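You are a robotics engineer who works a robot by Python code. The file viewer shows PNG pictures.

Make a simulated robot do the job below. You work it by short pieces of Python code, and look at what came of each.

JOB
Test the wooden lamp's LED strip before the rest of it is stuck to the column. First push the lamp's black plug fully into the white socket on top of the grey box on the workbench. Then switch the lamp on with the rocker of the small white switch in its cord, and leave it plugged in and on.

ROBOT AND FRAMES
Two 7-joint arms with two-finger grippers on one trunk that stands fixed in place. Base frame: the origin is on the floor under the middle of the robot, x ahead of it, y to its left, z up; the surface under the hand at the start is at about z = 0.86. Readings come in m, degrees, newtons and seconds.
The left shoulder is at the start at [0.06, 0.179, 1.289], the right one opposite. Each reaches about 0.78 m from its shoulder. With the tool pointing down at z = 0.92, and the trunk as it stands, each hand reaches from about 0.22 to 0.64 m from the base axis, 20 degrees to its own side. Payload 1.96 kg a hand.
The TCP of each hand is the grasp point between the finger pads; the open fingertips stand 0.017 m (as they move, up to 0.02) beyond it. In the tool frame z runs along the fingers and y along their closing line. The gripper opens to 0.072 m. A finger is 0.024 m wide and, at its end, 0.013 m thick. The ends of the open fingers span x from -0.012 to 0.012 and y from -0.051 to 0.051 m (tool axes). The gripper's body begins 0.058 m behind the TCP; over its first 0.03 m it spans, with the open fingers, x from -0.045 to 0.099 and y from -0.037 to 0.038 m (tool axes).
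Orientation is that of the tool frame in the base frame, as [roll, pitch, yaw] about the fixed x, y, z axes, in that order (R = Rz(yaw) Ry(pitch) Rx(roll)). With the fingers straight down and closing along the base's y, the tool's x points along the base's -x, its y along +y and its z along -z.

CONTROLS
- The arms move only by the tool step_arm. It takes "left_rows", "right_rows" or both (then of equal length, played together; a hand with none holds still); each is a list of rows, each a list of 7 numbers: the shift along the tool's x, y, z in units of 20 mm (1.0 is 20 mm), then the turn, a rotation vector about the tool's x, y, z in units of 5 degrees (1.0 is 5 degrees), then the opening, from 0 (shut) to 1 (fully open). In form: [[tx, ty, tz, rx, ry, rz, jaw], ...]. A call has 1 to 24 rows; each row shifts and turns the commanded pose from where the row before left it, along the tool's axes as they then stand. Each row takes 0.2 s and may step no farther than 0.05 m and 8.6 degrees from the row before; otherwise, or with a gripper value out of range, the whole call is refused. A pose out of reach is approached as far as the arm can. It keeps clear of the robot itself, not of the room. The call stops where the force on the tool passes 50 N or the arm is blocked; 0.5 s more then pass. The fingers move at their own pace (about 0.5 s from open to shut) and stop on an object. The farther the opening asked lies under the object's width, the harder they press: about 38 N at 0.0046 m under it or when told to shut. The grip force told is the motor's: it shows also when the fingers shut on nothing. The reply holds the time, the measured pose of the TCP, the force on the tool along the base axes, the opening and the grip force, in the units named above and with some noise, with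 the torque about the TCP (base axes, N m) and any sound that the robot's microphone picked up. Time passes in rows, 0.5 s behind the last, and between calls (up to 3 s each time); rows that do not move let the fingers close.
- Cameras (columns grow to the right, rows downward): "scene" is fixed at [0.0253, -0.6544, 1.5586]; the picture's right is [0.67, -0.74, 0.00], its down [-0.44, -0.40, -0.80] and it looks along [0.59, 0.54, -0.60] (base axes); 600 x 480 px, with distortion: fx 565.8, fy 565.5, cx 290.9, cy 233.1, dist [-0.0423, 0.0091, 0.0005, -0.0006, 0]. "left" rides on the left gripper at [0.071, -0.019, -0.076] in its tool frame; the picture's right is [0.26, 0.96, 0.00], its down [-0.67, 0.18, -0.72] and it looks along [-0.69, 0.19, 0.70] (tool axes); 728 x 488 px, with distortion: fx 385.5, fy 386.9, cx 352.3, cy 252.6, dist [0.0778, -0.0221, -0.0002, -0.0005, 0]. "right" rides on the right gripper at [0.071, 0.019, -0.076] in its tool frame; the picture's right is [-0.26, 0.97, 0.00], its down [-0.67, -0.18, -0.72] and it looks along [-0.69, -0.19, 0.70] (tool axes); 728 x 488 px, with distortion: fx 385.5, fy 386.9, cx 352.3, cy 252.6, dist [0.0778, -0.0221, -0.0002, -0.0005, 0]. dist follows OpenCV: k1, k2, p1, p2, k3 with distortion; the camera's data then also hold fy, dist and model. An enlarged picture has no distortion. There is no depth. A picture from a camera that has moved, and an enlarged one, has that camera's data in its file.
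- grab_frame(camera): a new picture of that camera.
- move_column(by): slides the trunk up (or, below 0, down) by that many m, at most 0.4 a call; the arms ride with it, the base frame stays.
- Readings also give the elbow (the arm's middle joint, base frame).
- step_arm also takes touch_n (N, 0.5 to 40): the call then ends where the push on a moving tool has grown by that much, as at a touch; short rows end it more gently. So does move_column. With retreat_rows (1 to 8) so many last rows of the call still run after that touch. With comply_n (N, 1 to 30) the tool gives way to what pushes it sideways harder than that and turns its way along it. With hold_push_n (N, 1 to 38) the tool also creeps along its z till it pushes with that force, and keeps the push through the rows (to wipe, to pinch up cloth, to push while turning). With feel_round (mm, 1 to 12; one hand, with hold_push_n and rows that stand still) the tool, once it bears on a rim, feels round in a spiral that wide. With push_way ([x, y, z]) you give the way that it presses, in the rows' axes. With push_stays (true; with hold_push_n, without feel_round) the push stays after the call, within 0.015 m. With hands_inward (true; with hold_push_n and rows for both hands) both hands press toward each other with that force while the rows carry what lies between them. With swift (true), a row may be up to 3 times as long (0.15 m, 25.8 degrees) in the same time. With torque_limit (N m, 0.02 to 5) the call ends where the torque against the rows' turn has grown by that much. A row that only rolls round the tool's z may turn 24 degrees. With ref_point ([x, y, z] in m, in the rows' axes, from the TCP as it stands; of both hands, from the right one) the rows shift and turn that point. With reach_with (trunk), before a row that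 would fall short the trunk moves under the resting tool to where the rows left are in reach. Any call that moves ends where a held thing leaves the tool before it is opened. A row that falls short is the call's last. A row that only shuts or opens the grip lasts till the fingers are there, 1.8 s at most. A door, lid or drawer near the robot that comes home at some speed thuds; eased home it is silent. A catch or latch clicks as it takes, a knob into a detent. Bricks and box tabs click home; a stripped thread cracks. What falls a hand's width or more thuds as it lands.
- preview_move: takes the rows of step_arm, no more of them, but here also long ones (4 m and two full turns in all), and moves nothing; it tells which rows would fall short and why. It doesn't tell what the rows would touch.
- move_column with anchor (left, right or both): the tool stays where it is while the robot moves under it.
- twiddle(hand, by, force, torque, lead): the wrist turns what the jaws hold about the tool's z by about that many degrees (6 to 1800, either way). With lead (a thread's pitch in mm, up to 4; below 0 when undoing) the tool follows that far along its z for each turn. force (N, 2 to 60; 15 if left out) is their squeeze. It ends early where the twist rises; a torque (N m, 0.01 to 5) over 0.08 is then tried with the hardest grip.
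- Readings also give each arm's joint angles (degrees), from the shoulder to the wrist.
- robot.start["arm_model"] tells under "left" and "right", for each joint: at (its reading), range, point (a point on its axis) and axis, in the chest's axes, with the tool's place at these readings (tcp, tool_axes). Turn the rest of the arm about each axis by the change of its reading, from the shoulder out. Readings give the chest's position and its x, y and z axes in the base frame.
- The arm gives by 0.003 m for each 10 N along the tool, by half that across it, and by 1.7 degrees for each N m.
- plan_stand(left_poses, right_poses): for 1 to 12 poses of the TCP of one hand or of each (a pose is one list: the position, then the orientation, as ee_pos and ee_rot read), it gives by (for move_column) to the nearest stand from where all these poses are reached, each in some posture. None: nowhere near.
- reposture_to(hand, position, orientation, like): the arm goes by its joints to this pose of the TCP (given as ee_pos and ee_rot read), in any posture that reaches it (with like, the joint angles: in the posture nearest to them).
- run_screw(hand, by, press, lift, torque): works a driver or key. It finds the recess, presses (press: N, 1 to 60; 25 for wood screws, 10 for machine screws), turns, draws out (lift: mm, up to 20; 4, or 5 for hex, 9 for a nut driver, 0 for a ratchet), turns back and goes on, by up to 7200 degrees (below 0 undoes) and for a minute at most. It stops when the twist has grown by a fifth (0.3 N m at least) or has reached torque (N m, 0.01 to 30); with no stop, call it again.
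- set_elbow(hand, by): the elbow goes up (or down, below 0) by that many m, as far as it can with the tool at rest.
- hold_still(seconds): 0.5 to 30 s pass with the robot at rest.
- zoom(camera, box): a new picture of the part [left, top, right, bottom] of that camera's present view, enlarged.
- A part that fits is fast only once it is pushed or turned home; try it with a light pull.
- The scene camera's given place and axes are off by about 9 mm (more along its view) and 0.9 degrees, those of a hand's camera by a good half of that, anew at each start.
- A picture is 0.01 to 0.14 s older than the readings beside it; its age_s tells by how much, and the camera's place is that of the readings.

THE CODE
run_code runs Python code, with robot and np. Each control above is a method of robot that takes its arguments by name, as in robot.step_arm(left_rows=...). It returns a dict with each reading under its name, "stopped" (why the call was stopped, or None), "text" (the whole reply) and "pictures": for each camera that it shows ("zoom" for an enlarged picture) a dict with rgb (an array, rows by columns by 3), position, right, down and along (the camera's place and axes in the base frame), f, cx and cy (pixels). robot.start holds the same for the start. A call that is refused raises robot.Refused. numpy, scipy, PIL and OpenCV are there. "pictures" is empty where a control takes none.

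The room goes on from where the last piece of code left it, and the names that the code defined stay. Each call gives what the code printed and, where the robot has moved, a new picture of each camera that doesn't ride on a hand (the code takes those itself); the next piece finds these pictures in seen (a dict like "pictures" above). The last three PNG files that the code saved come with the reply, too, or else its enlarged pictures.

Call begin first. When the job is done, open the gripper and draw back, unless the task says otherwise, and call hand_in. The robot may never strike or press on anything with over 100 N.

Request:
begin()

```text
The code runs in /workdir/runs/start0.
time_s: 0.0
left_ee_pos: [0.4016, 0.0239, 1.15]
left_ee_rot: [179.9, -0.2, -179.9]
left_wrist_force: [0.6, -0.1, 0.1]
left_torque: [-0.03, -0.01, 0.0]
left_opening: 0.0719
left_grasp_force: 0.1
left_joint angles: [-22.5, 19.7, 2.1, 114.1, -1.0, 46.2, 25.1]
left_elbow: [0.1743, 0.128, 1.529]
right_ee_pos: [0.3332, -0.3602, 1.2121]
right_ee_rot: [-180.0, -0.1, -179.9]
right_wrist_force: [0.5, -0.3, -0.3]
right_torque: [-0.03, -0.02, -0.01]
right_opening: 0.0721
right_grasp_force: 0.1
right_joint angles: [36.6, 3.6, 3.2, 122.2, -0.3, 54.2, -33.3]
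right_elbow: [0.1009, -0.2072, 1.555]
trunk travel left (down, up): [-0.834, 0.156]
chest position: [0.0022, -0.0, 1.2887]
chest axes: [[1.0, 0.0002, -0.0013], [-0.0002, 1.0, 0.0008], [0.0013, -0.0008, 1.0]]
at 0 s; pictures: scene
```

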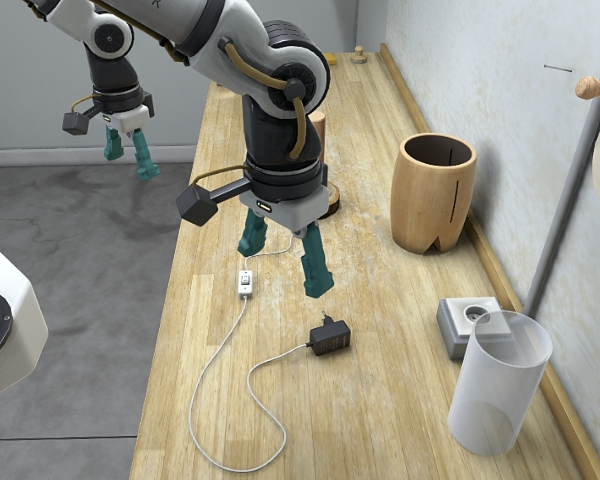

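```python
from PIL import Image
import cv2, json
print({k:(v if k not in('pictures',) else list(v.keys())) for k,v in robot.start.items() if k!='text'})
def save(p,name):
    Image.fromarray(p['rgb']).save(name)
l=robot.grab_frame(camera='left'); r=robot.grab_frame(camera='right')
save(l['pictures']['left'],'l.png'); save(r['pictures']['right'],'r.png')
for d in (l['pictures']['left'], r['pictures']['right']):
    print({k:v for k,v in d.items() if k!='rgb'})
z=robot.zoom(camera='scene',box=[220,250,400,394]); save(z['pictures']['zoom'],'z.png')
print({k:v for k,v in z['pictures']['zoom'].items() if k!='rgb'}, z['pictures']['zoom']['rgb'].shape)
```

```text
{'stopped': None, 'time_s': 0.0, 'left_ee_pos': [0.4016, 0.0239, 1.15], 'left_ee_rot': [179.9, -0.2, -179.9], 'left_wrist_force': [0.6, -0.1, 0.1], 'left_torque': [-0.03, -0.01, 0.0], 'left_opening': 0.0719, 'left_grasp_force': 0.1, 'left_joint angles': [-22.5, 19.7, 2.1, 114.1, -1.0, 46.2, 25.1], 'left_elbow': [0.1743, 0.128, 1.529], 'right_ee_pos': [0.3332, -0.3602, 1.2121], 'right_ee_rot': [-180.0, -0.1, -179.9], 'right_wrist_force': [0.5, -0.3, -0.3], 'right_torque': [-0.03, -0.02, -0.01], 'right_opening': 0.0721, 'right_grasp_force': 0.1, 'right_joint angles': [36.6, 3.6, 3.2, 122.2, -0.3, 54.2, -33.3], 'right_elbow': [0.1009, -0.2072, 1.555], 'trunk travel left (down, up)': [-0.834, 0.156], 'chest position': [0.0022, -0.0, 1.2887], 'chest axes': [[1.0, 0.0002, -0.0013], [-0.0002, 1.0, 0.0008], [0.0013, -0.0008, 1.0]], 'pictures': ['scene', 'right', 'left'], 'arm_model': {'left': {'at': [-22.46, 19.71, 2.08, 114.08, -0.98, 46.21, 25.11], 'range': [[-129.0, 129.0], [-18.0, 155.0], [-147.0, 147.0], [2.0, 147.0], [-164.0, 164.0], [-115.0, 55.0], [-172.0, 172.0]], 'point': [[0.0585, 0.1795, -0.0997], [0.0583, 0.1796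, 0.0003], [0.0835, 0.1693, 0.0766], [0.1717, 0.1315, 0.243], [0.2592, 0.0911, 0.1988], [0.3986, 0.0258, 0.0517], [0.3987, 0.0257, -0.0183]], 'axis': [[-0.0013, 0.0008, 1.0], [0.3821, 0.9241, -0.0003], [-0.3105, 0.1281, -0.9419], [0.4135, 0.9104, -0.0125], [-0.6548, 0.3068, 0.6907], [0.4242, 0.9056, -0.0002], [-0.0015, 0.0009, 1.0]], 'slides': [False, False, False, False, False, False, False], 'tcp': [0.3989, 0.0256, -0.1363], 'tool_axes': [[-1.0, -0.0002, -0.0015], [-0.0002, 1.0, -0.0009], [0.0015, -0.0009, -1.0]]}, 'right': {'at': [36.65, 3.57, 3.24, 122.22, -0.26, 54.21, -33.29], 'range': [[-129.0, 129.0], [-18.0, 155.0], [-147.0, 147.0], [2.0, 147.0], [-164.0, 164.0], [-115.0, 55.0], [-172.0, 172.0]], 'point': [[0.0585, -0.1776, -0.0994], [0.0583, -0.1775, 0.0006], [0.0623, -0.1804, 0.0814], [0.1003, -0.2063, 0.268], [0.1851, -0.2621, 0.2376], [0.3296, -0.3569, 0.1134], [0.3297, -0.357, 0.0434]], 'axis': [[0.0013, -0.0008, -1.0], [0.5969, 0.8023, 0.0001], [0.0487, -0.0363, 0.9982], [0.5507, 0.8347, 0.0035], [0.679, -0.4456, -0.5834], [0.5485, 0.8361, -0.0002], [0.0013, -0.0011, -1.0]], 'slides': [False, False, False, False, False, False, False], 'tcp': [0.3299, -0.3572, -0.0746], 'tool_axes': [[-1.0, -0.0004, -0.0013], [-0.0004, 1.0, -0.0011], [0.0013, -0.0011, -1.0]]}}}
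{'position': array([0.3298, 0.0041, 1.2267]), 'right': array([-0.2621,  0.965 ,  0.    ]), 'down': array([0.675 , 0.1834, 0.7146]), 'along': array([ 0.6896,  0.1874, -0.6995]), 'f': 385.5, 'cx': 352.3, 'cy': 252.6, 'fy': 386.9, 'dist': array([ 0.0778, -0.0221, -0.0002, -0.0005,  0.    ]), 'model': 'radial', 'age_s': 0.043}
{'position': array([ 0.2621, -0.3411,  1.2874]), 'right': array([ 0.2625,  0.9649, -0.0011]), 'down': array([ 0.6755, -0.183 ,  0.7143]), 'along': array([ 0.6891, -0.1883, -0.6998]), 'f': 385.5, 'cx': 352.3, 'cy': 252.6, 'fy': 386.9, 'dist': array([ 0.0778, -0.0221, -0.0002, -0.0005,  0.    ]), 'model': 'radial', 'age_s': 0.048}
{'position': array([ 0.0253, -0.6544,  1.5586]), 'right': array([ 0.6715, -0.741 ,  0.    ]), 'down': array([-0.4437, -0.4021, -0.8009]), 'along': array([ 0.5935,  0.5378, -0.5988]), 'f': 1869.6, 'cx': 236.1, 'cy': -55.9, 'age_s': 0.054} (479, 600, 3)
at 0 s; pictures: l.png, r.png, z.png
```

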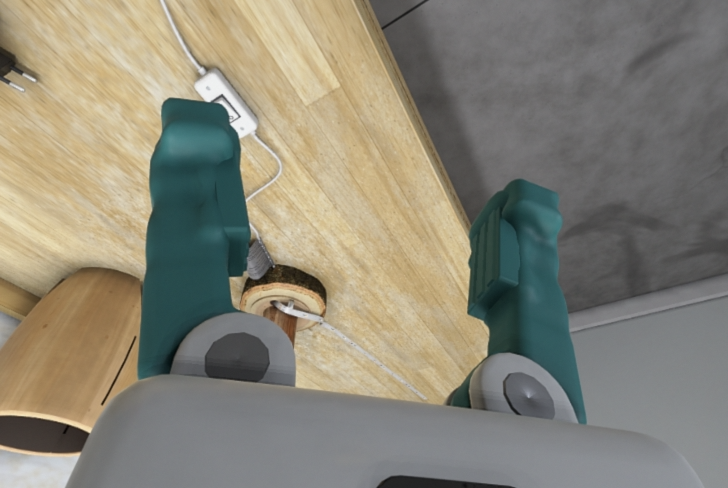

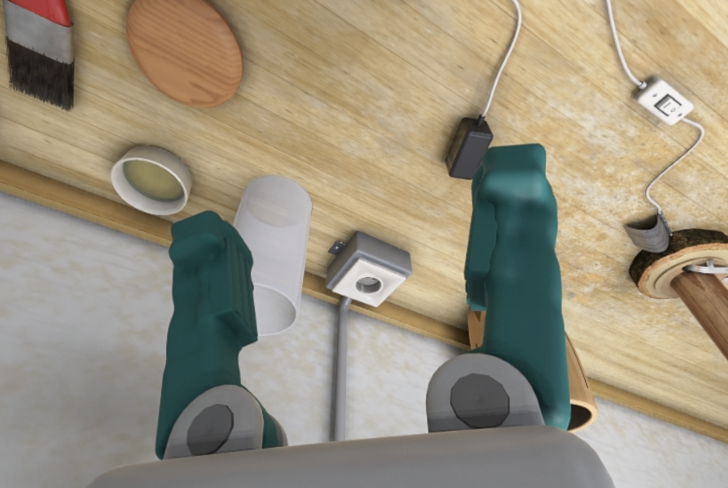

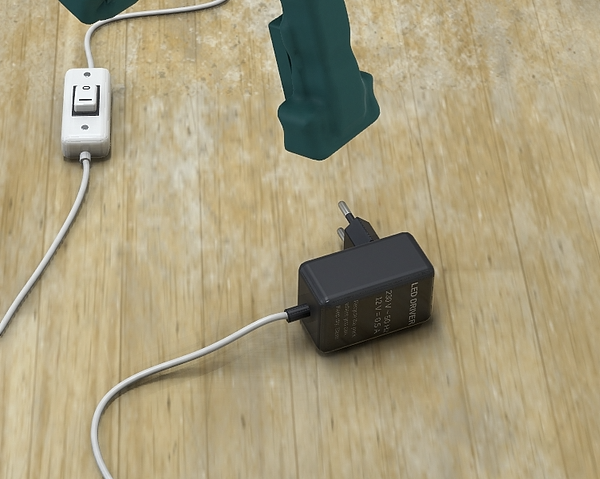

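```python
z=robot.zoom(camera='scene',box=[420,270,560,382]); save(z['pictures']['zoom'],'z1.png')
z=robot.zoom(camera='scene',box=[285,295,375,367]); save(z['pictures']['zoom'],'z2.png')
z=robot.zoom(camera='right',box=[300,210,440,320]); save(z['pictures']['zoom'],'z3.png')
print({k:v for k,v in robot.start['pictures']['scene'].items() if k!='rgb'})
```

```text
{'position': array([ 0.0253, -0.6544,  1.5586]), 'right': array([ 0.6715, -0.741 ,  0.    ]), 'down': array([-0.4437, -0.4021, -0.8009]), 'along': array([ 0.5935,  0.5378, -0.5988]), 'f': 565.8, 'cx': 290.9, 'cy': 233.1, 'fy': 565.5, 'dist': array([-0.0423,  0.0091,  0.0005, -0.0006,  0.    ]), 'model': 'radial', 'age_s': 0.054}
at 0 s; pictures: z1.png, z2.png, z3.png
```

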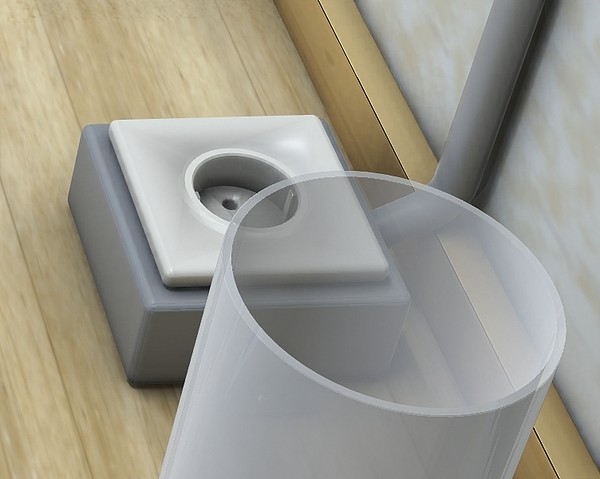

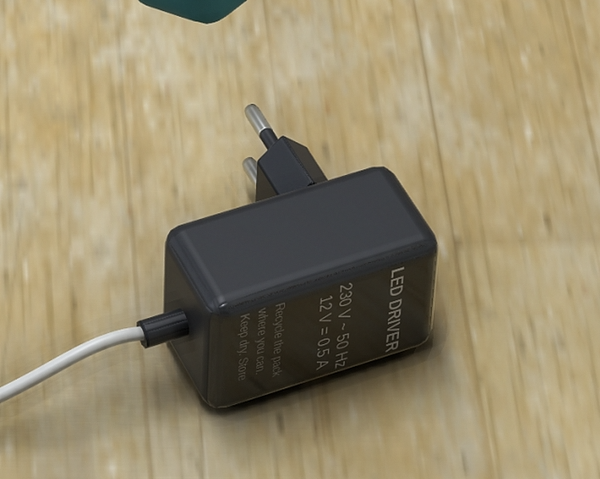

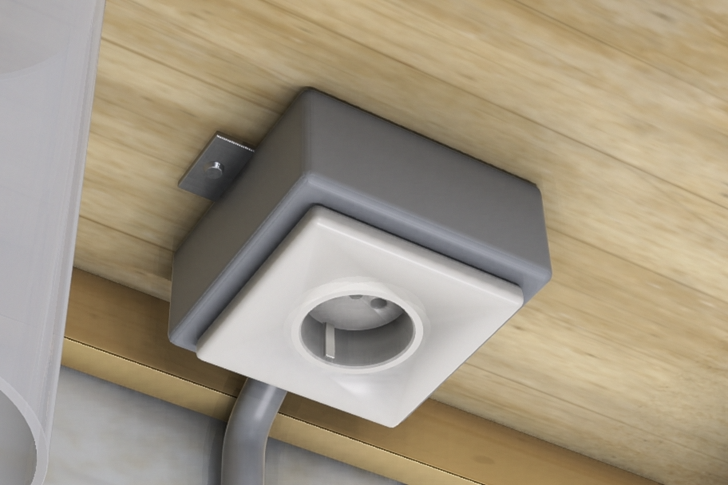

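```python
from scipy.spatial.transform import Rotation as Rot
np.set_printoptions(precision=4,suppress=True,linewidth=150)
def ray(p,u,v):
    fx=p['f']; fy=p.get('fy',fx)
    if 'dist' in p and p['dist'] is not None:
        K=np.array([[fx,0,p['cx']],[0,fy,p['cy']],[0,0,1]])
        x,y=cv2.undistortPoints(np.array([[[u,v]]],float),K,np.array(p['dist'],float))[0,0]
    else:
        x,y=(u-p['cx'])/fx,(v-p['cy'])/fy
    d=x*np.array(p['right'])+y*np.array(p['down'])+np.array(p['along'])
    return np.array(p['position']),d/np.linalg.norm(d)
def onz(p,u,v,z):
    o,d=ray(p,u,v); return o+d*(z-o[2])/d[2]
def tri(*obs):
    A=np.zeros((3,3));b=np.zeros(3);rs=[]
    for p,u,v in obs:
        o,d=ray(p,u,v); M=np.eye(3)-np.outer(d,d); A+=M;b+=M@o; rs.append((o,d))
    X=np.linalg.solve(A,b)
    return X,[round(float(np.linalg.norm(np.cross(X-o,d)))*1000,1) for o,d in rs]
def proj(p,X):
    X=np.atleast_2d(np.array(X,float))-np.array(p['position'])
    c=np.stack([X@p['right'],X@p['down'],X@p['along']],1)
    fx=p['f']; fy=p.get('fy',fx)
    K=np.array([[fx,0,p['cx']],[0,fy,p['cy']],[0,0,1]])
    dist=np.array(p['dist'],float) if 'dist' in p else np.zeros(5)
    return cv2.projectPoints(c,np.zeros(3),np.zeros(3),K,dist)[0][:,0]
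S0=robot.start['pictures']['scene']; R0=r['pictures']['right']; L0=l['pictures']['left']
print('socket',tri((S0,476,314),(R0,369,283)))
print('switch',tri((S0,245.5,280),(R0,666,101),(L0,226,108)))
print('cable exit',tri((S0,307,345),(R0,483,116)))
print('pin tip', tri((S0,322.5,311),(L0,36,79)))
for n,u,v,zz in [('plug',330,338,.88),('tube base',482,425,.86),('tube top',512,339,1.02),('vase',425,230,.86),('lamp',320,205,.87),('cord',240,471,.86),('cord',190,412,.86),('cord',285,435,.86),('cord',249,380,.86),('edge',130,480,.86),('edge',211,83,.86),('wall',600,470,.86),('wall',380,50,.86)]:
    print(n,onz(S0,u,v,zz))
print('tube top',tri((S0,512,339),(R0,262,307)))
```

```text
socket (array([ 0.7146, -0.4375,  0.9019]), [0.8, 0.8])
switch (array([ 0.5374, -0.0694,  0.8678]), [8.5, 2.2, 10.0])
cable exit (array([ 0.506 , -0.2531,  0.8629]), [1.1, 1.1])
pin tip (array([ 0.5596, -0.2306,  0.8719]), [13.8, 13.8])
plug [ 0.5314 -0.2806  0.88  ]
tube base [ 0.5619 -0.5365  0.86  ]
tube top [ 0.5815 -0.5323  1.02  ]
vase [ 0.9133 -0.2267  0.86  ]
lamp [ 0.8261 -0.0142  0.87  ]
cord [ 0.2821 -0.3308  0.86  ]
cord [ 0.2972 -0.2101  0.86  ]
cord [ 0.3622 -0.338   0.86  ]
cord [ 0.3957 -0.2321  0.86  ]
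edge [ 0.1758 -0.2337  0.86  ]
edge [1.1431 0.7052 0.86  ]
wall [ 0.6034 -0.689   0.86  ]
wall [1.7713 0.4856 0.86  ]
tube top (array([ 0.5779, -0.5332,  1.0244]), [0.7, 0.7])
at 0 s; pictures: none, as the robot has not moved
```

```python
from scipy.optimize import least_squares
AM=robot.start['arm_model']
state={'last':robot.start}
def upd(res):
    state['last']=res; return res
def pose(h,res=None):
    res=res or state['last']
    return np.array(res[h+'_ee_pos']), Rot.from_euler('xyz',res[h+'_ee_rot'],degrees=True).as_matrix()
def eul(R): return Rot.from_matrix(R).as_euler('xyz',degrees=True)
def fk(h,q,chest=None,full=False):
    m=AM[h]; R=np.eye(3); t=np.zeros(3); pts=[]
    for i in range(7):
        a=np.array(m['axis'][i]); a=a/np.linalg.norm(a); p=np.array(m['point'][i])
        pts.append(R@p+t)
        Ri=Rot.from_rotvec(a*np.radians(q[i]-m['at'][i])).as_matrix()
        t=t+R@(p-Ri@p); R=R@Ri
    C=np.array(robot.start['chest axes']).T
    c=np.array(state['last']['chest position']) if chest is None else np.array([0.0022,0,chest])
    P=C@(R@np.array(m['tcp'])+t)+c; RR=C@R@np.array(m['tool_axes']).T
    if full: return P,RR,np.array([C@x+c for x in pts])
    return P,RR
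def ik(h,P,R,q0,chest=None,w=0.0003,margin=3):
    rg=np.array(AM[h]['range']); lo=rg[:,0]+margin; hi=rg[:,1]-margin
    q0=np.clip(np.array(q0,float),lo+1e-3,hi-1e-3)
    def f(q):
        p,r=fk(h,q,chest)
        return np.r_[(p-P)*10,Rot.from_matrix(r.T@R).as_rotvec(),w*np.radians(q-q0)*10]
    s=least_squares(f,q0,bounds=(lo,hi),max_nfev=80)
    p,r=fk(h,s.x,chest)
    return s.x,np.linalg.norm(p-P)*1000,np.degrees(Rot.from_matrix(r.T@R).magnitude())
for h in('left','right'):
    print(fk(h,robot.start[h+'_joint angles'])[0],pose(h)[0])
def mkrows(p0,R0,way,jaw,step=0.03,rstep=7.0,nmin=1):
    rows=[]; p,R=p0.copy(),R0.copy()
    for w in way:
        P,Q=w[0],w[1]; j=w[2] if len(w)>2 else jaw
        P=np.array(P,float); rv=Rot.from_matrix(R.T@Q).as_rotvec()
        n=max(nmin,int(np.ceil(np.linalg.norm(P-p)/step)),int(np.ceil(np.degrees(np.linalg.norm(rv))/rstep)))
        d=(P-p)/n
        for i in range(n):
            rows.append([*map(float,(R.T@d)/0.02),*map(float,np.degrees(rv/n)/5),float(j)])
            R=R@Rot.from_rotvec(rv/n).as_matrix()
        p=P
    return rows
JAW={'left':1.0,'right':1.0}
def show(res,hs=('left','right')):
    for h in hs:
        print(h,'pos',res[h+'_ee_pos'],'rot',res[h+'_ee_rot'],'F',res[h+'_wrist_force'],'T',res[h+'_torque'],'open',res[h+'_opening'],'grip',res[h+'_grasp_force'],'q',res[h+'_joint angles'])
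    if res['stopped']: print('STOPPED',res['stopped'])
    extra=[x for x in res['text'].split('\n') if not any(x.startswith(k) for k in('left_','right_','time_s','trunk','chest'))]
    if extra: print(extra)
def go(h,way,jaw=None,step=0.03,rstep=7.0,quiet=False,nmin=1,**kw):
    if jaw is not None: JAW[h]=jaw
    p,R=pose(h); rows=mkrows(p,R,way,JAW[h],step,rstep,nmin)
    for i in range(0,len(rows),24):
        res=upd(robot.step_arm(**{h+'_rows':rows[i:i+24]},**kw))
        if res['stopped']: break
    JAW[h]=rows[-1][6]
    if not quiet: show(res,(h,))
    return res
def prev(h,way):
    p,R=pose(h); rows=mkrows(p,R,way,JAW[h],0.06,15)
    res=robot.preview_move(**{h+'_rows':rows[:24]}); print(len(rows),res['text'])
def Rzy(z,y):
    z=np.array(z,float); z/=np.linalg.norm(z); y=np.array(y,float); y=y-z*(y@z); y/=np.linalg.norm(y)
    return np.stack([np.cross(y,z),y,z],1)
def az(a,e=0): 
    a,e=np.radians(a),np.radians(e); return np.array([np.cos(a)*np.cos(e),np.sin(a)*np.cos(e),np.sin(e)])
def Rdown(yaw): return Rzy([0,0,-1],az(yaw+90))
def grab(c,name=None):
    p=robot.grab_frame(camera=c)['pictures'][c]
    if name: save(p,name)
    return p
def zoom(c,box,name=None):
    p=robot.zoom(camera=c,box=[int(b) for b in box])['pictures']['zoom']
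    if name: save(p,name)
    return p
def zoomat(c,X,half,name=None,p=None):
    p=p or grab(c); u,v=proj(p,X)[0]; H,W=p['rgb'].shape[:2]; hv=half*H/W
    u=np.clip(u,half,W-half); v=np.clip(v,hv,H-hv)
    return zoom(c,[u-half,v-hv,u+half,v+hv],name)
# final insertion pose feasibility
sock=np.array([0.7146,-0.4375,0.902])
rng=np.random.default_rng(0)
for ch in (1.2887,1.2,1.1):
  for t in (50,60,70):
    for sgn in (1,-1):
        R=Rzy(az(-45,t-90),sgn*az(45)); P=sock-0.015*az(-45)+[0,0,0.02]
        q,e,er=ik('right',P,R,[20,50,0,50,0,0,0 if sgn>0 else 150],ch)
        print(ch,t,sgn,q.round(0),round(e,1),round(er,1))
```

```text
[0.4007 0.0255 1.1519] [0.4016 0.0239 1.15  ]
[ 0.3321 -0.3572  1.2133] [ 0.3332 -0.3602  1.2121]
1.2887 50 1 [ 16. 108.  -2.  14. 117. -18. -99.] 16.6 6.6
1.2887 50 -1 [ 17. 108.   4.  14. 110. -19.  82.] 16.6 6.5
1.2887 60 1 [ 16. 110.  -2.  14.  88. -19. -71.] 15.2 5.6
1.2887 60 -1 [ 16. 110.  -2.  14.  88. -19. 109.] 15.2 5.6
1.2887 70 1 [ 15. 112.  -3.  14.  66. -23. -49.] 16.7 6.6
1.2887 70 -1 [ 17. 112.   8.  14.  56. -25. 129.] 16.7 6.6
1.2 50 1 [  7.  94. -35.  27.  -7.  23.  58.] 0.0 0.0
1.2 50 -1 [ 24.  94.  38.  27.  82. -35.  77.] 0.0 0.0
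1.2 60 1 [ 20.  90.  15.  37.  73. -31. -71.] 0.0 0.0
1.2 60 -1 [ 21.  90.  19.  37.  69. -32. 108.] 0.0 0.0
1.2 70 1 [ 18.  92.  11.  37.  55. -36. -51.] 0.0 0.0
1.2 70 -1 [ 20.  93.  17.  37.  51. -38. 127.] 0.0 0.0
1.1 50 1 [  2.  75. -34.  46.  -1.  22.  47.] 0.0 0.0
1.1 50 -1 [-12.  88. -73.  56.  90.  25. 169.] 3.7 7.4
1.1 60 1 [ -9.  81. -53.  54.  13.  11.  51.] 0.0 0.0
1.1 60 -1 [ 20.  70.  12.  54.  81. -31. 105.] 0.0 0.0
1.1 70 1 [ 16.  71.   4.  57.  62. -35. -50.] 0.0 0.0
1.1 70 -1 [ 11.  71.  -4.  57.  67. -31. 132.] 0.0 0.0
at 0 s; pictures: none, as the robot has not moved
```

```python
res=go('right',[([0.47,-0.30,1.10],Rdown(0))])
A1=grab('right','a1.png')
Z1=zoomat('right',[0.535,-0.265,0.88],90,'z1.png',A1)
res=go('right',[([0.50,-0.27,1.0],Rdown(0))])
A2=grab('right','a2.png')
Z2=zoomat('right',[0.535,-0.265,0.88],130,'z2.png',A2)
```

```text
right pos [0.4699, -0.2995, 1.1001] rot [179.9, -0.1, -179.9] F [-0.5, 0.3, 0.3] T [-0.03, -0.01, 0.02] open 0.0721 grip 0.0 q [21.5, 34.8, 6.5, 101.4, -5.3, 44.1, -12.5]
["right joints allow a turn about the tool's z of: [220.0, -180.0]"]
right pos [0.4992, -0.2692, 1.0009] rot [179.9, -0.2, -179.9] F [-0.2, -0.4, -0.4] T [0.0, -0.05, -0.01] open 0.0721 grip 0.1 q [15.4, 52.9, 4.9, 91.5, -6.6, 36.0, -7.1]
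["right joints allow a turn about the tool's z of: [220.0, -200.0]"]
at 4 s; pictures: scene, z1.png, a2.png, z2.png
```

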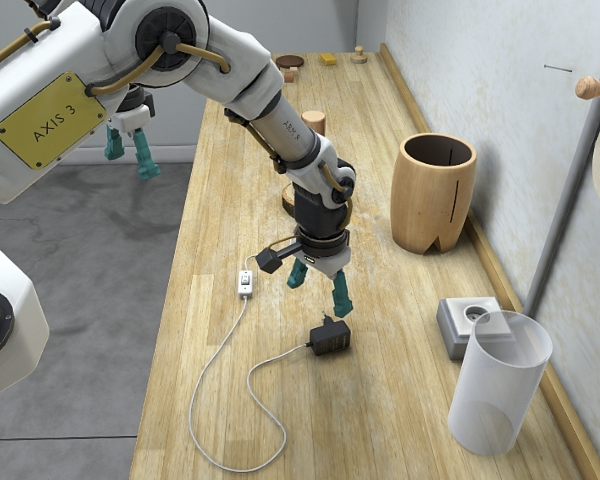

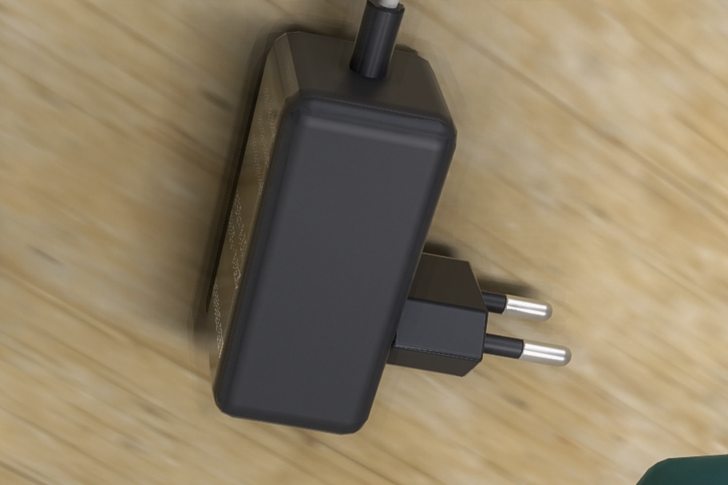

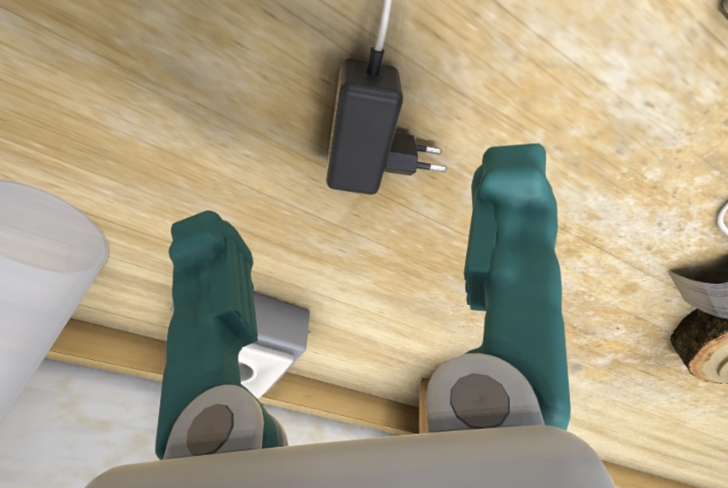

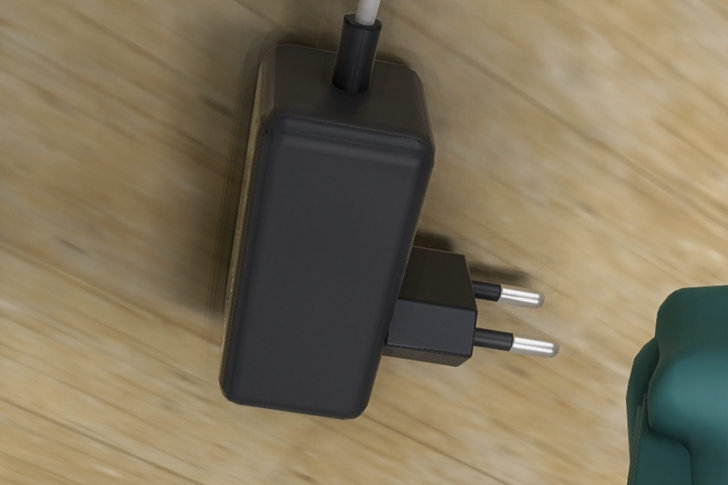

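```python
VIEWS={'right':[], 'left':[]}
def rec(h,name=None):
    res=upd(robot.hold_still(seconds=0.5))
    g=robot.grab_frame(camera=h); p=g['pictures'][h]
    if name: save(p,name)
    VIEWS[h].append(p); return p
VIEWS['right']+= [R0,A1,A2]
plugc=[0.535,-0.265,0.88]
ZS=[Z1,Z2]
for i,(P,yaw) in enumerate([([0.50,-0.30,1.02],50),([0.52,-0.24,1.02],-45),([0.54,-0.25,1.02],-100)]):
    res=go('right',[(P,Rdown(yaw))])
    p=rec('right',f'v{i}.png'); ZS.append(zoomat('right',plugc,130,f'zz{i}.png',p))
for i in range(3): save(ZS[2+i],f'zz{i}.png')
```

```text
right pos [0.5004, -0.3002, 1.0199] rot [-179.8, 0.0, -130.1] F [0.0, -0.8, -0.7] T [0.03, 0.03, 0.0] open 0.0721 grip 0.0 q [27.5, 52.1, 15.9, 90.6, -19.9, 39.9, -52.0]
["right joints allow a turn about the tool's z of: [270.0, -140.0]"]
right pos [0.5198, -0.2392, 1.0201] rot [179.9, 0.3, 135.0] F [-1.3, 0.2, 0.2] T [0.02, 0.0, -0.03] open 0.0721 grip 0.1 q [3.7, 52.0, -5.1, 88.4, 6.1, 39.4, 33.4]
["right joints allow a turn about the tool's z of: [170.0, -240.0]"]
right pos [0.5398, -0.251, 1.0195] rot [-179.6, -0.2, 79.7] F [0.0, -0.3, 0.3] T [-0.02, 0.01, 0.02] open 0.0721 grip 0.0 q [-3.2, 57.2, -17.0, 80.5, 20.3, 45.5, 79.5]
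["right joints allow a turn about the tool's z of: [110.0, -290.0]"]
at 13 s; pictures: scene, zz0.png, zz1.png, zz2.png
```

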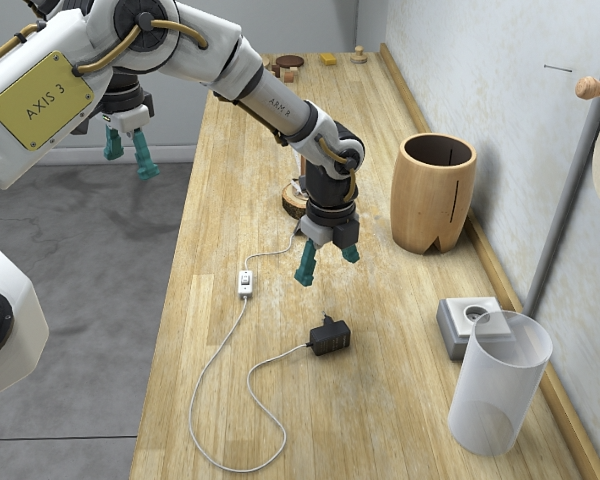

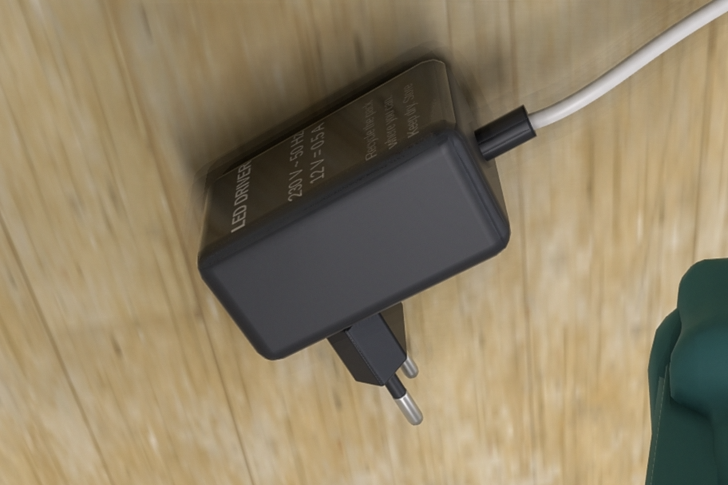

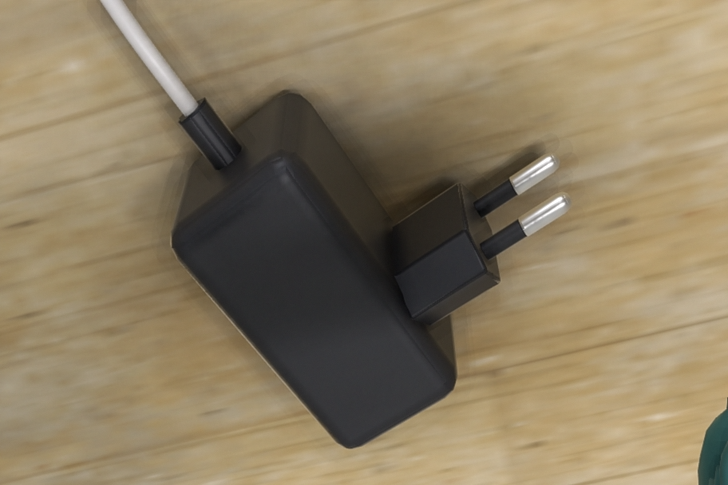

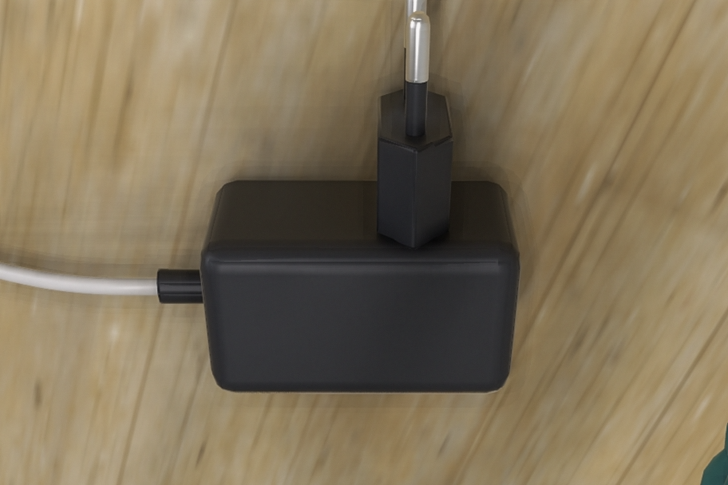

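```python
CAL={'right':np.zeros(6),'left':np.zeros(6),'scene':np.zeros(6)}
def cor(p,c,x=None):
    x=CAL[c] if x is None else x
    R=np.stack([p['right'],p['down'],p['along']],1)
    U,_,Vt=np.linalg.svd(R); R=U@Vt
    q=dict(p); q['position']=np.array(p['position'])+R@x[:3]
    R2=R@Rot.from_rotvec(x[3:]).as_matrix()
    q['right'],q['down'],q['along']=R2[:,0],R2[:,1],R2[:,2]
    return q
X0,X1,Y0,Y1,RES=0.2,0.95,-0.65,0.2,0.001
gx,gy=np.meshgrid(np.arange(X0,X1,RES),np.arange(Y0,Y1,RES))
def rectify(p,c,zt):
    q=cor(p,c); P=np.stack([gx.ravel(),gy.ravel(),np.full(gx.size,zt)],1)-q['position']
    cx,cy,cz=P@q['right'],P@q['down'],P@q['along']
    x,y=cx/cz,cy/cz; r2=x*x+y*y; k=q['dist']; s=1+k[0]*r2+k[1]*r2*r2
    u=(x*s+2*k[2]*x*y+k[3]*(r2+2*x*x))*q['f']+q['cx']; v=(y*s+k[2]*(r2+2*y*y)+2*k[3]*x*y)*q['fy']+q['cy']
    bad=(cz<0.02)|(r2>1.6); u[bad]=-10
    u=u.reshape(gx.shape).astype(np.float32); v=v.reshape(gx.shape).astype(np.float32)
    im=cv2.remap(p['rgb'],u,v,cv2.INTER_LINEAR)
    f=im.astype(float); wood=(f[...,0]>110)&(f[...,0]-f[...,2]>22)&(f[...,1]>0.74*f[...,0])
    wood=cv2.morphologyEx(wood.astype(np.uint8),cv2.MORPH_CLOSE,np.ones((7,7)))
    g=f.mean(2).astype(np.float32); g=cv2.GaussianBlur(g,(0,0),1.0)-cv2.GaussianBlur(g,(0,0),6)
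    return im,g,wood,q
def matches(views,zt,S=10,W=20,thr=0.72):
    Rs=[rectify(p,c,zt) for p,c in views]; M=[]
    for i in range(len(views)):
        for j in range(i+1,len(views)):
            _,gi,wi,qi=Rs[i]; _,gj,wj,qj=Rs[j]
            both=cv2.erode(wi&wj,np.ones((2*W+9,2*W+9)))
            for yy in range(W+S+1,gx.shape[0]-W-S-1,24):
                for xx in range(W+S+1,gx.shape[1]-W-S-1,24):
                    if not both[yy,xx]: continue
                    c=cv2.matchTemplate(gj[yy-W-S:yy+W+S+1,xx-W-S:xx+W+S+1],gi[yy-W:yy+W+1,xx-W:xx+W+1],cv2.TM_CCOEFF_NORMED)
                    _,mx,_,(a,b)=cv2.minMaxLoc(c)
                    if mx<thr or not(0<a<2*S and 0<b<2*S): continue
                    g=np.array([c[b,a+1]-c[b,a-1],c[b+1,a]-c[b-1,a]])/2
                    hxy=(c[b+1,a+1]+c[b-1,a-1]-c[b+1,a-1]-c[b-1,a+1])/4
                    H=np.array([[c[b,a+1]+c[b,a-1]-2*mx,hxy],[hxy,c[b+1,a]+c[b-1,a]-2*mx]])
                    ev=np.linalg.eigvalsh(-H)
                    if ev[0]<0.015: continue
                    d=np.clip(-np.linalg.solve(H,g),-1,1)
                    Pi=[gx[yy,xx],gy[yy,xx],zt]; Pj=[Pi[0]+(a-S+d[0])*RES,Pi[1]+(b-S+d[1])*RES,zt]
                    M.append((i,j,*proj(qi,Pi)[0],*proj(qj,Pj)[0]))
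    return np.array(M),Rs
def und(p,uv):
    K=np.array([[p['f'],0,p['cx']],[0,p['fy'],p['cy']],[0,0,1]])
    return cv2.undistortPoints(uv.reshape(-1,1,2).astype(float),K,np.array(p['dist'],float))[:,0]
def bundle(views,M,zt):
    cams=['right','left','scene']; n=len(views)
    I=M[:,0].astype(int); J=M[:,1].astype(int); ni=np.zeros((len(M),3)); nj=ni.copy()
    for k,(p,c) in enumerate(views):
        if (I==k).any(): ni[I==k]=np.c_[und(p,M[I==k,2:4]),np.ones((I==k).sum())]
        if (J==k).any(): nj[J==k]=np.c_[und(p,M[J==k,4:6]),np.ones((J==k).sum())]
    def resid(x):
        O=[];RR=[]
        for k,(p,c) in enumerate(views):
            ci=cams.index(c); q=cor(p,c,x[6*ci:6*ci+6]+x[19+6*k:25+6*k]); O.append(q['position']); RR.append(np.stack([q['right'],q['down'],q['along']],1))
        O=np.array(O);RR=np.array(RR)
        def hit(K,nn):
            d=np.einsum('nij,nj->ni',RR[K],nn); return (O[K]+d*((x[18]-O[K][:,2])/d[:,2])[:,None])[:,:2]
        return hit(I,ni)-hit(J,nj)
    def f(x):
        e=resid(x).ravel()/0.0005; e=np.sign(e)*np.sqrt(2*np.log1p(e*e/2))
        pr=np.r_[x[:6]/np.r_[[.003]*3,[.005]*3],x[6:12]/np.r_[[.003]*3,[.005]*3],x[12:18]/np.r_[[.006]*3,[.01]*3],(x[18]-0.86)/0.01,(x[19:].reshape(-1,6)/np.r_[[.0004]*3,[.002]*3]).ravel()]
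        return np.r_[e,pr]
    x0=np.r_[CAL['right'],CAL['left'],CAL['scene'],zt,np.zeros(6*n)]
    s=least_squares(f,x0,x_scale=0.001,max_nfev=40)
    print('n',len(M),'median err mm',np.median(np.linalg.norm(resid(x0),axis=1))*1000,'->',np.median(np.linalg.norm(resid(s.x),axis=1))*1000)
    for i,c in enumerate(cams): CAL[c]=s.x[6*i:6*i+6]; print(c,CAL[c][:3]*1000,np.degrees(CAL[c][3:]))
    print('zt',s.x[18]); return s.x[18],s.x[19:].reshape(-1,6)
views=[(p,'right') for p in VIEWS['right']]+[(seen['scene'],'scene')]
SC1=seen['scene']
ZT=0.86
for it in range(2):
    M,Rs=matches(views,ZT,S=14 if it==0 else 8)
    ZT,PV=bundle(views,M,ZT)
import collections; print(collections.Counter((int(a),int(b)) for a,b in M[:,:2]))
print(PV*1000)
Image.fromarray(np.hstack([Rs[1][0][::-1],Rs[-1][0][::-1]])).save('rect.png')
```

```text
n 1013 median err mm 3.5948993679750774 -> 0.12834846729873076
right [ 1.0308 -3.7361 -4.6819] [-0.0948 -0.2578 -0.141 ]
left [ 0. -0. -0.] [-0. -0.  0.]
scene [ 0.1431  2.4467 -2.862 ] [ 0.102  -0.441  -0.2062]
zt 0.8574491357476027
n 1087 median err mm 1.075183721619273 -> 0.12932361769050407
right [ 1.0678 -3.7661 -4.6562] [-0.0873 -0.2688 -0.142 ]
left [-0.  0.  0.] [-0. -0.  0.]
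scene [-0.0898  2.5631 -3.0623] [ 0.1018 -0.4292 -0.2189]
zt 0.8573005910174658
Counter({(0, 6): 114, (0, 1): 100, (1, 2): 95, (1, 6): 84, (3, 6): 72, (0, 2): 71, (2, 6): 68, (0, 5): 56, (5, 6): 52, (4, 6): 50, (0, 3): 49, (0, 4): 48, (1, 3): 48, (2, 3): 41, (1, 4): 30, (4, 5): 28, (1, 5): 26, (3, 4): 20, (2, 4): 18, (2, 5): 16, (3, 5): 1})
[[ 0.3357  0.1111  0.1973 -0.0296  0.9876  0.6992]
 [-0.2852  0.0837  0.1203 -0.5754 -0.7597 -0.5523]
 [ 0.1422 -0.1618  0.6294  1.8239 -0.1964 -1.367 ]
 [-0.1153  0.151  -0.8169  0.5295  0.6945 -1.0082]
 [ 0.0783 -0.3831 -0.3275 -0.6686 -1.0859  1.8809]
 [-0.1369  0.1328  0.1147 -1.3234 -0.3889 -0.0488]
 [-0.0004  0.0114 -0.0136  0.071  -0.2997 -0.1528]]
at 13 s; pictures: rect.png
```

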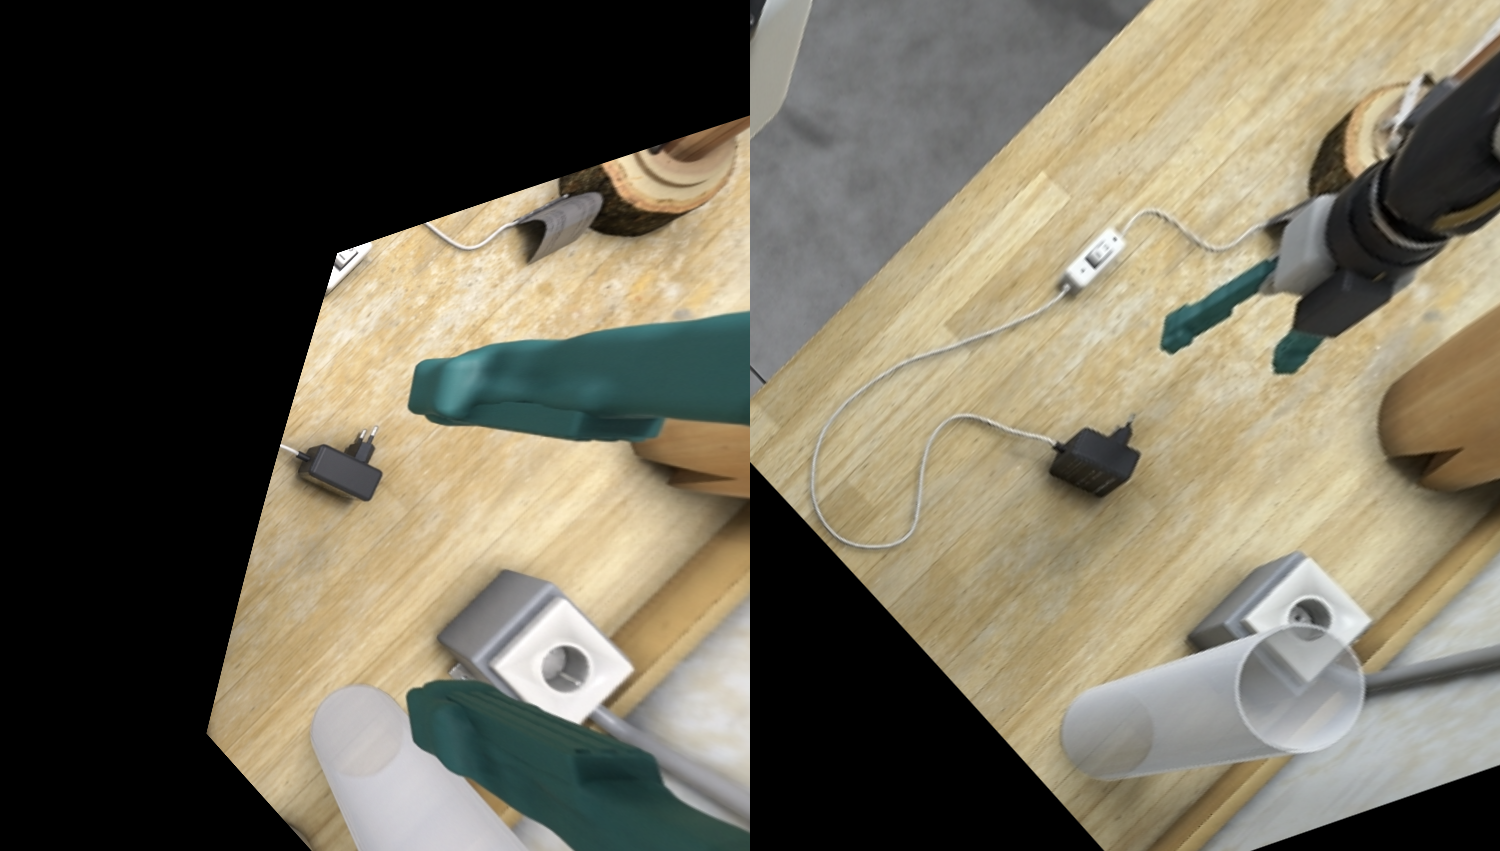

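```python
ZC=[cor(z,'right',CAL['right']+PV[k+1]) for k,z in enumerate(ZS)]
up,e=tri((ZC[0],571,356),(ZC[1],559,350),(ZC[2],419,423),(ZC[3],568,199),(ZC[4],419,13)); print('upper tip',up,e)
lo,e=tri((ZC[0],552,312),(ZC[1],544,300),(ZC[2],414,376),(ZC[3],556,160)); print('lower tip',lo,e)
um,e=tri((ZC[0],523,349),(ZC[1],513,343),(ZC[2],401,396),(ZC[3],524,227),(ZC[4],416,81)); print('upper metal start',um,e)
st,e=tri((ZC[1],363,22),(ZC[2],529,121),(ZC[3],192,110),(ZC[4],159,286)); print('stub end',st,e)
nk,e=tri((ZC[0],481,353),(ZC[1],471,355),(ZC[2],382,385),(ZC[3],487,269),(ZC[4],416,152)); print('neck ridge end',nk,e)
nk0,e=tri((ZC[3],411,317),(ZC[4],414,248)); print('neck ridge start',nk0,e)
def drawplug(p,O,Rp,dims,name=None,im=None):
    # O: centre of neck base on pin face; Rp columns a,b,c
    T,Lc,Lt,Wd,NL,PL=dims
    im=(p['rgb'].astype(float)/255)**0.7*255 if im is None else im
    im=np.ascontiguousarray(im.astype(np.uint8))
    def ln(A,B,col):
        uv=proj(p,[O+Rp@np.array(A),O+Rp@np.array(B)])
        if np.abs(uv).max()<5000: cv2.line(im,tuple(int(x*16) for x in uv[0]),tuple(int(x*16) for x in uv[1]),col,1,cv2.LINE_AA,4)
    A=[-T,0];B=[-Lc,Lt];C=[-Wd/2,Wd/2]
    for a in A:
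        for b in B: ln([a,b,C[0]],[a,b,C[1]],(0,255,0))
        for c in C: ln([a,B[0],c],[a,B[1],c],(0,255,0))
    for b in B:
        for c in C: ln([A[0],b,c],[A[1],b,c],(0,255,0))
    hx=[(0,.01765),(.0069,.011),(.0069,-.011),(0,-.01765),(-.0069,-.011),(-.0069,.011)]
    for i in range(6):
        ln([NL,*hx[i]],[NL,*hx[(i+1)%6]],(255,255,0)); ln([0,*hx[i]],[NL,*hx[i]],(255,255,0))
    for c in(-.0095,.0095): ln([NL,0,c],[NL+PL,0,c],(255,0,0))
    if name: Image.fromarray(im).save(name)
    return im
a=up-um; print('pin az',np.degrees(np.arctan2(a[1],a[0])), np.degrees(np.arctan2(*(up-nk0)[1::-1])))
ztop=(up[2]+lo[2])/2+0.020
for k,pts in [(4,[(202,258),(520,258),(212,391),(510,391)]),(1,[(262,118),(436,140),(218,403),(365,420)])]:
    P=np.array([onz(ZC[k],u,v,ztop-0.002) for u,v in pts]); print(P, np.linalg.norm(P[0]-P[1]),np.linalg.norm(P[0]-P[2]),np.degrees(np.arctan2(*(P[1]-P[0])[1::-1])),np.degrees(np.arctan2(*(P[3]-P[2])[1::-1])))
```

```text
upper tip [ 0.5601 -0.2306  0.8867] [0.4, 0.3, 0.2, 0.3, 0.5]
lower tip [ 0.56   -0.2307  0.8679] [0.3, 0.3, 0.3, 0.5]
upper metal start [ 0.5558 -0.2395  0.8872] [0.3, 0.3, 0.2, 0.2, 0.6]
stub end [ 0.4913 -0.2557  0.8768] [0.1, 0.2, 0.2, 0.1]
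neck ridge end [ 0.552  -0.2481  0.8932] [0.9, 0.2, 0.1, 0.6, 0.7]
neck ridge start [ 0.545  -0.2642  0.8933] [0.1, 0.1]
pin az 63.96116671812486 65.67679111863042
[[ 0.5086 -0.2484  0.8953]
 [ 0.5624 -0.2736  0.8953]
 [ 0.496  -0.2731  0.8953]
 [ 0.5512 -0.2989  0.8953]] 0.05934491737057534 0.027731577205939772 -25.149942383215855 -25.063263040214064
[[ 0.4954 -0.2745  0.8953]
 [ 0.5066 -0.2472  0.8953]
 [ 0.5486 -0.2996  0.8953]
 [ 0.5607 -0.2715  0.8953]] 0.02950163524620546 0.058903484103196915 67.62700182879372 66.80947800097118
at 13 s; pictures: none, as the robot has not moved
```

```python
aa=az(65.2); bb=az(65.2-90); cc=np.cross(aa,bb); Rp=np.stack([aa,bb,cc],1)
DIM=[0.029,0.0405,0.0195,0.040,0.018,0.019]
O=(up+lo)/2-0.037*aa
print(O,Rp)
ims=[drawplug(ZC[k],O,Rp,DIM) for k in (1,2,3,4)]
Image.fromarray(np.vstack([np.hstack(ims[:2]),np.hstack(ims[2:])])).save('ov.png')
```

```text
[ 0.5445 -0.2642  0.8773] [[ 0.4195  0.9078  0.    ]
 [ 0.9078 -0.4195  0.    ]
 [ 0.      0.     -1.    ]]
at 13 s; pictures: ov.png
```

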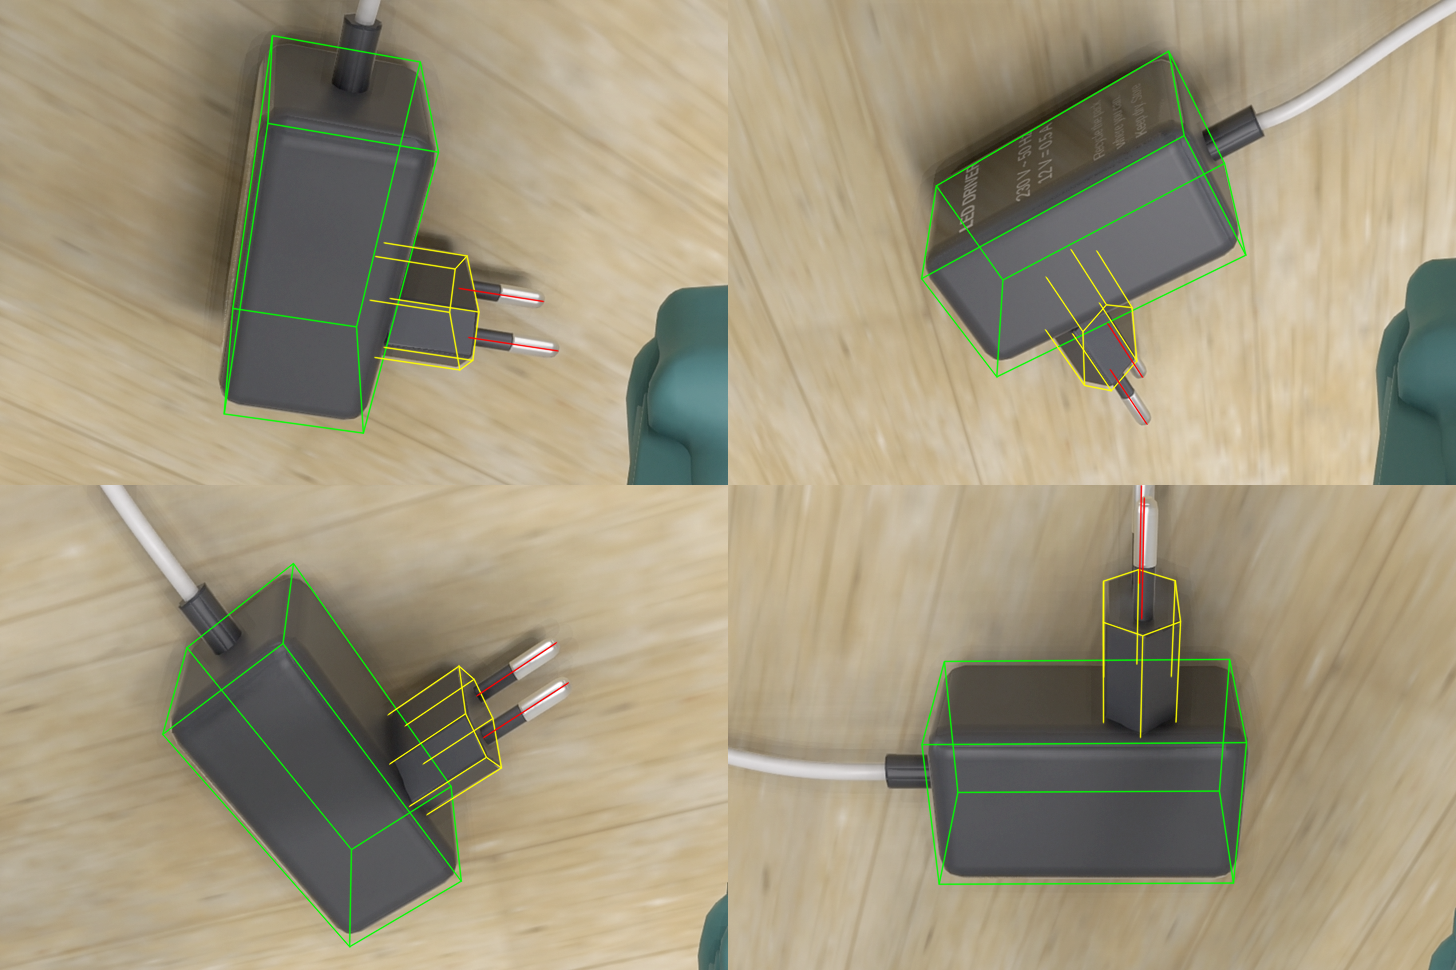

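```python
DIM=[0.029,0.0405,0.0195,0.039,0.018,0.019]
O_pl,R_pl=O.copy(),Rp.copy()
res=go('right',[([0.50,-0.25,1.20],Rdown(-100))])
res=upd(robot.move_column(by=-0.11)); show(res); print(res['chest position'])
def Rins(t,yaw=-45): return Rzy(az(yaw,t-90),-az(yaw+90))
print(Rins(55))
Pv=[0.63,-0.35,1.08]
prev('right',[([0.58,-0.30,1.10],Rzy(az(-45,-35),[0.6,0,0.8])),(Pv,Rins(55))])
prev('right',[(Pv,Rins(55))])
print(ik('right',np.array(Pv),Rins(55),[21,85,15,45,75,-32,105]))
```

```text
right pos [0.5076, -0.2493, 1.1583] rot [179.8, -0.3, 80.0] F [-0.7, 1.0, 0.5] T [-0.02, 0.01, -0.02] open 0.0721 grip 0.0 q [6.5, 32.4, -3.3, 92.4, 2.4, 55.0, 89.4]
['right hand out of reach, approached as far as the arm can: row 6 (row 6: joint 6 at its end (1 is at the shoulder); short by 0.014 m and 0.0 degrees)', "right joints allow a turn about the tool's z of: [90.0, -270.0]"]
left pos [0.4013, 0.0242, 1.0407] rot [179.8, -0.2, -179.9] F [0.3, 0.0, -0.2] T [-0.03, 0.02, -0.01] open 0.0719 grip 0.0 q [-22.7, 19.8, 2.0, 114.3, -1.0, 46.0, 25.2]
right pos [0.5091, -0.2496, 1.0511] rot [179.8, -0.3, 80.0] F [0.7, 0.6, -0.2] T [-0.03, -0.02, 0.01] open 0.0721 grip 0.0 q [7.6, 32.4, -1.9, 92.2, 1.5, 55.1, 89.9]
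[0.001, -0.0007, 1.1806]
[[ 0.4056 -0.7071  0.5792]
 [-0.4056 -0.7071 -0.5792]
 [ 0.8192 -0.     -0.5736]]
12 every row is in reach
9 every row is in reach
(array([ 26.0547,  43.8207,  24.9141,  88.7516,  80.6529, -40.7503, 109.3913]), np.float64(0.006956774914679043), np.float64(0.0007836969455838152))
at 17 s; pictures: scene
```

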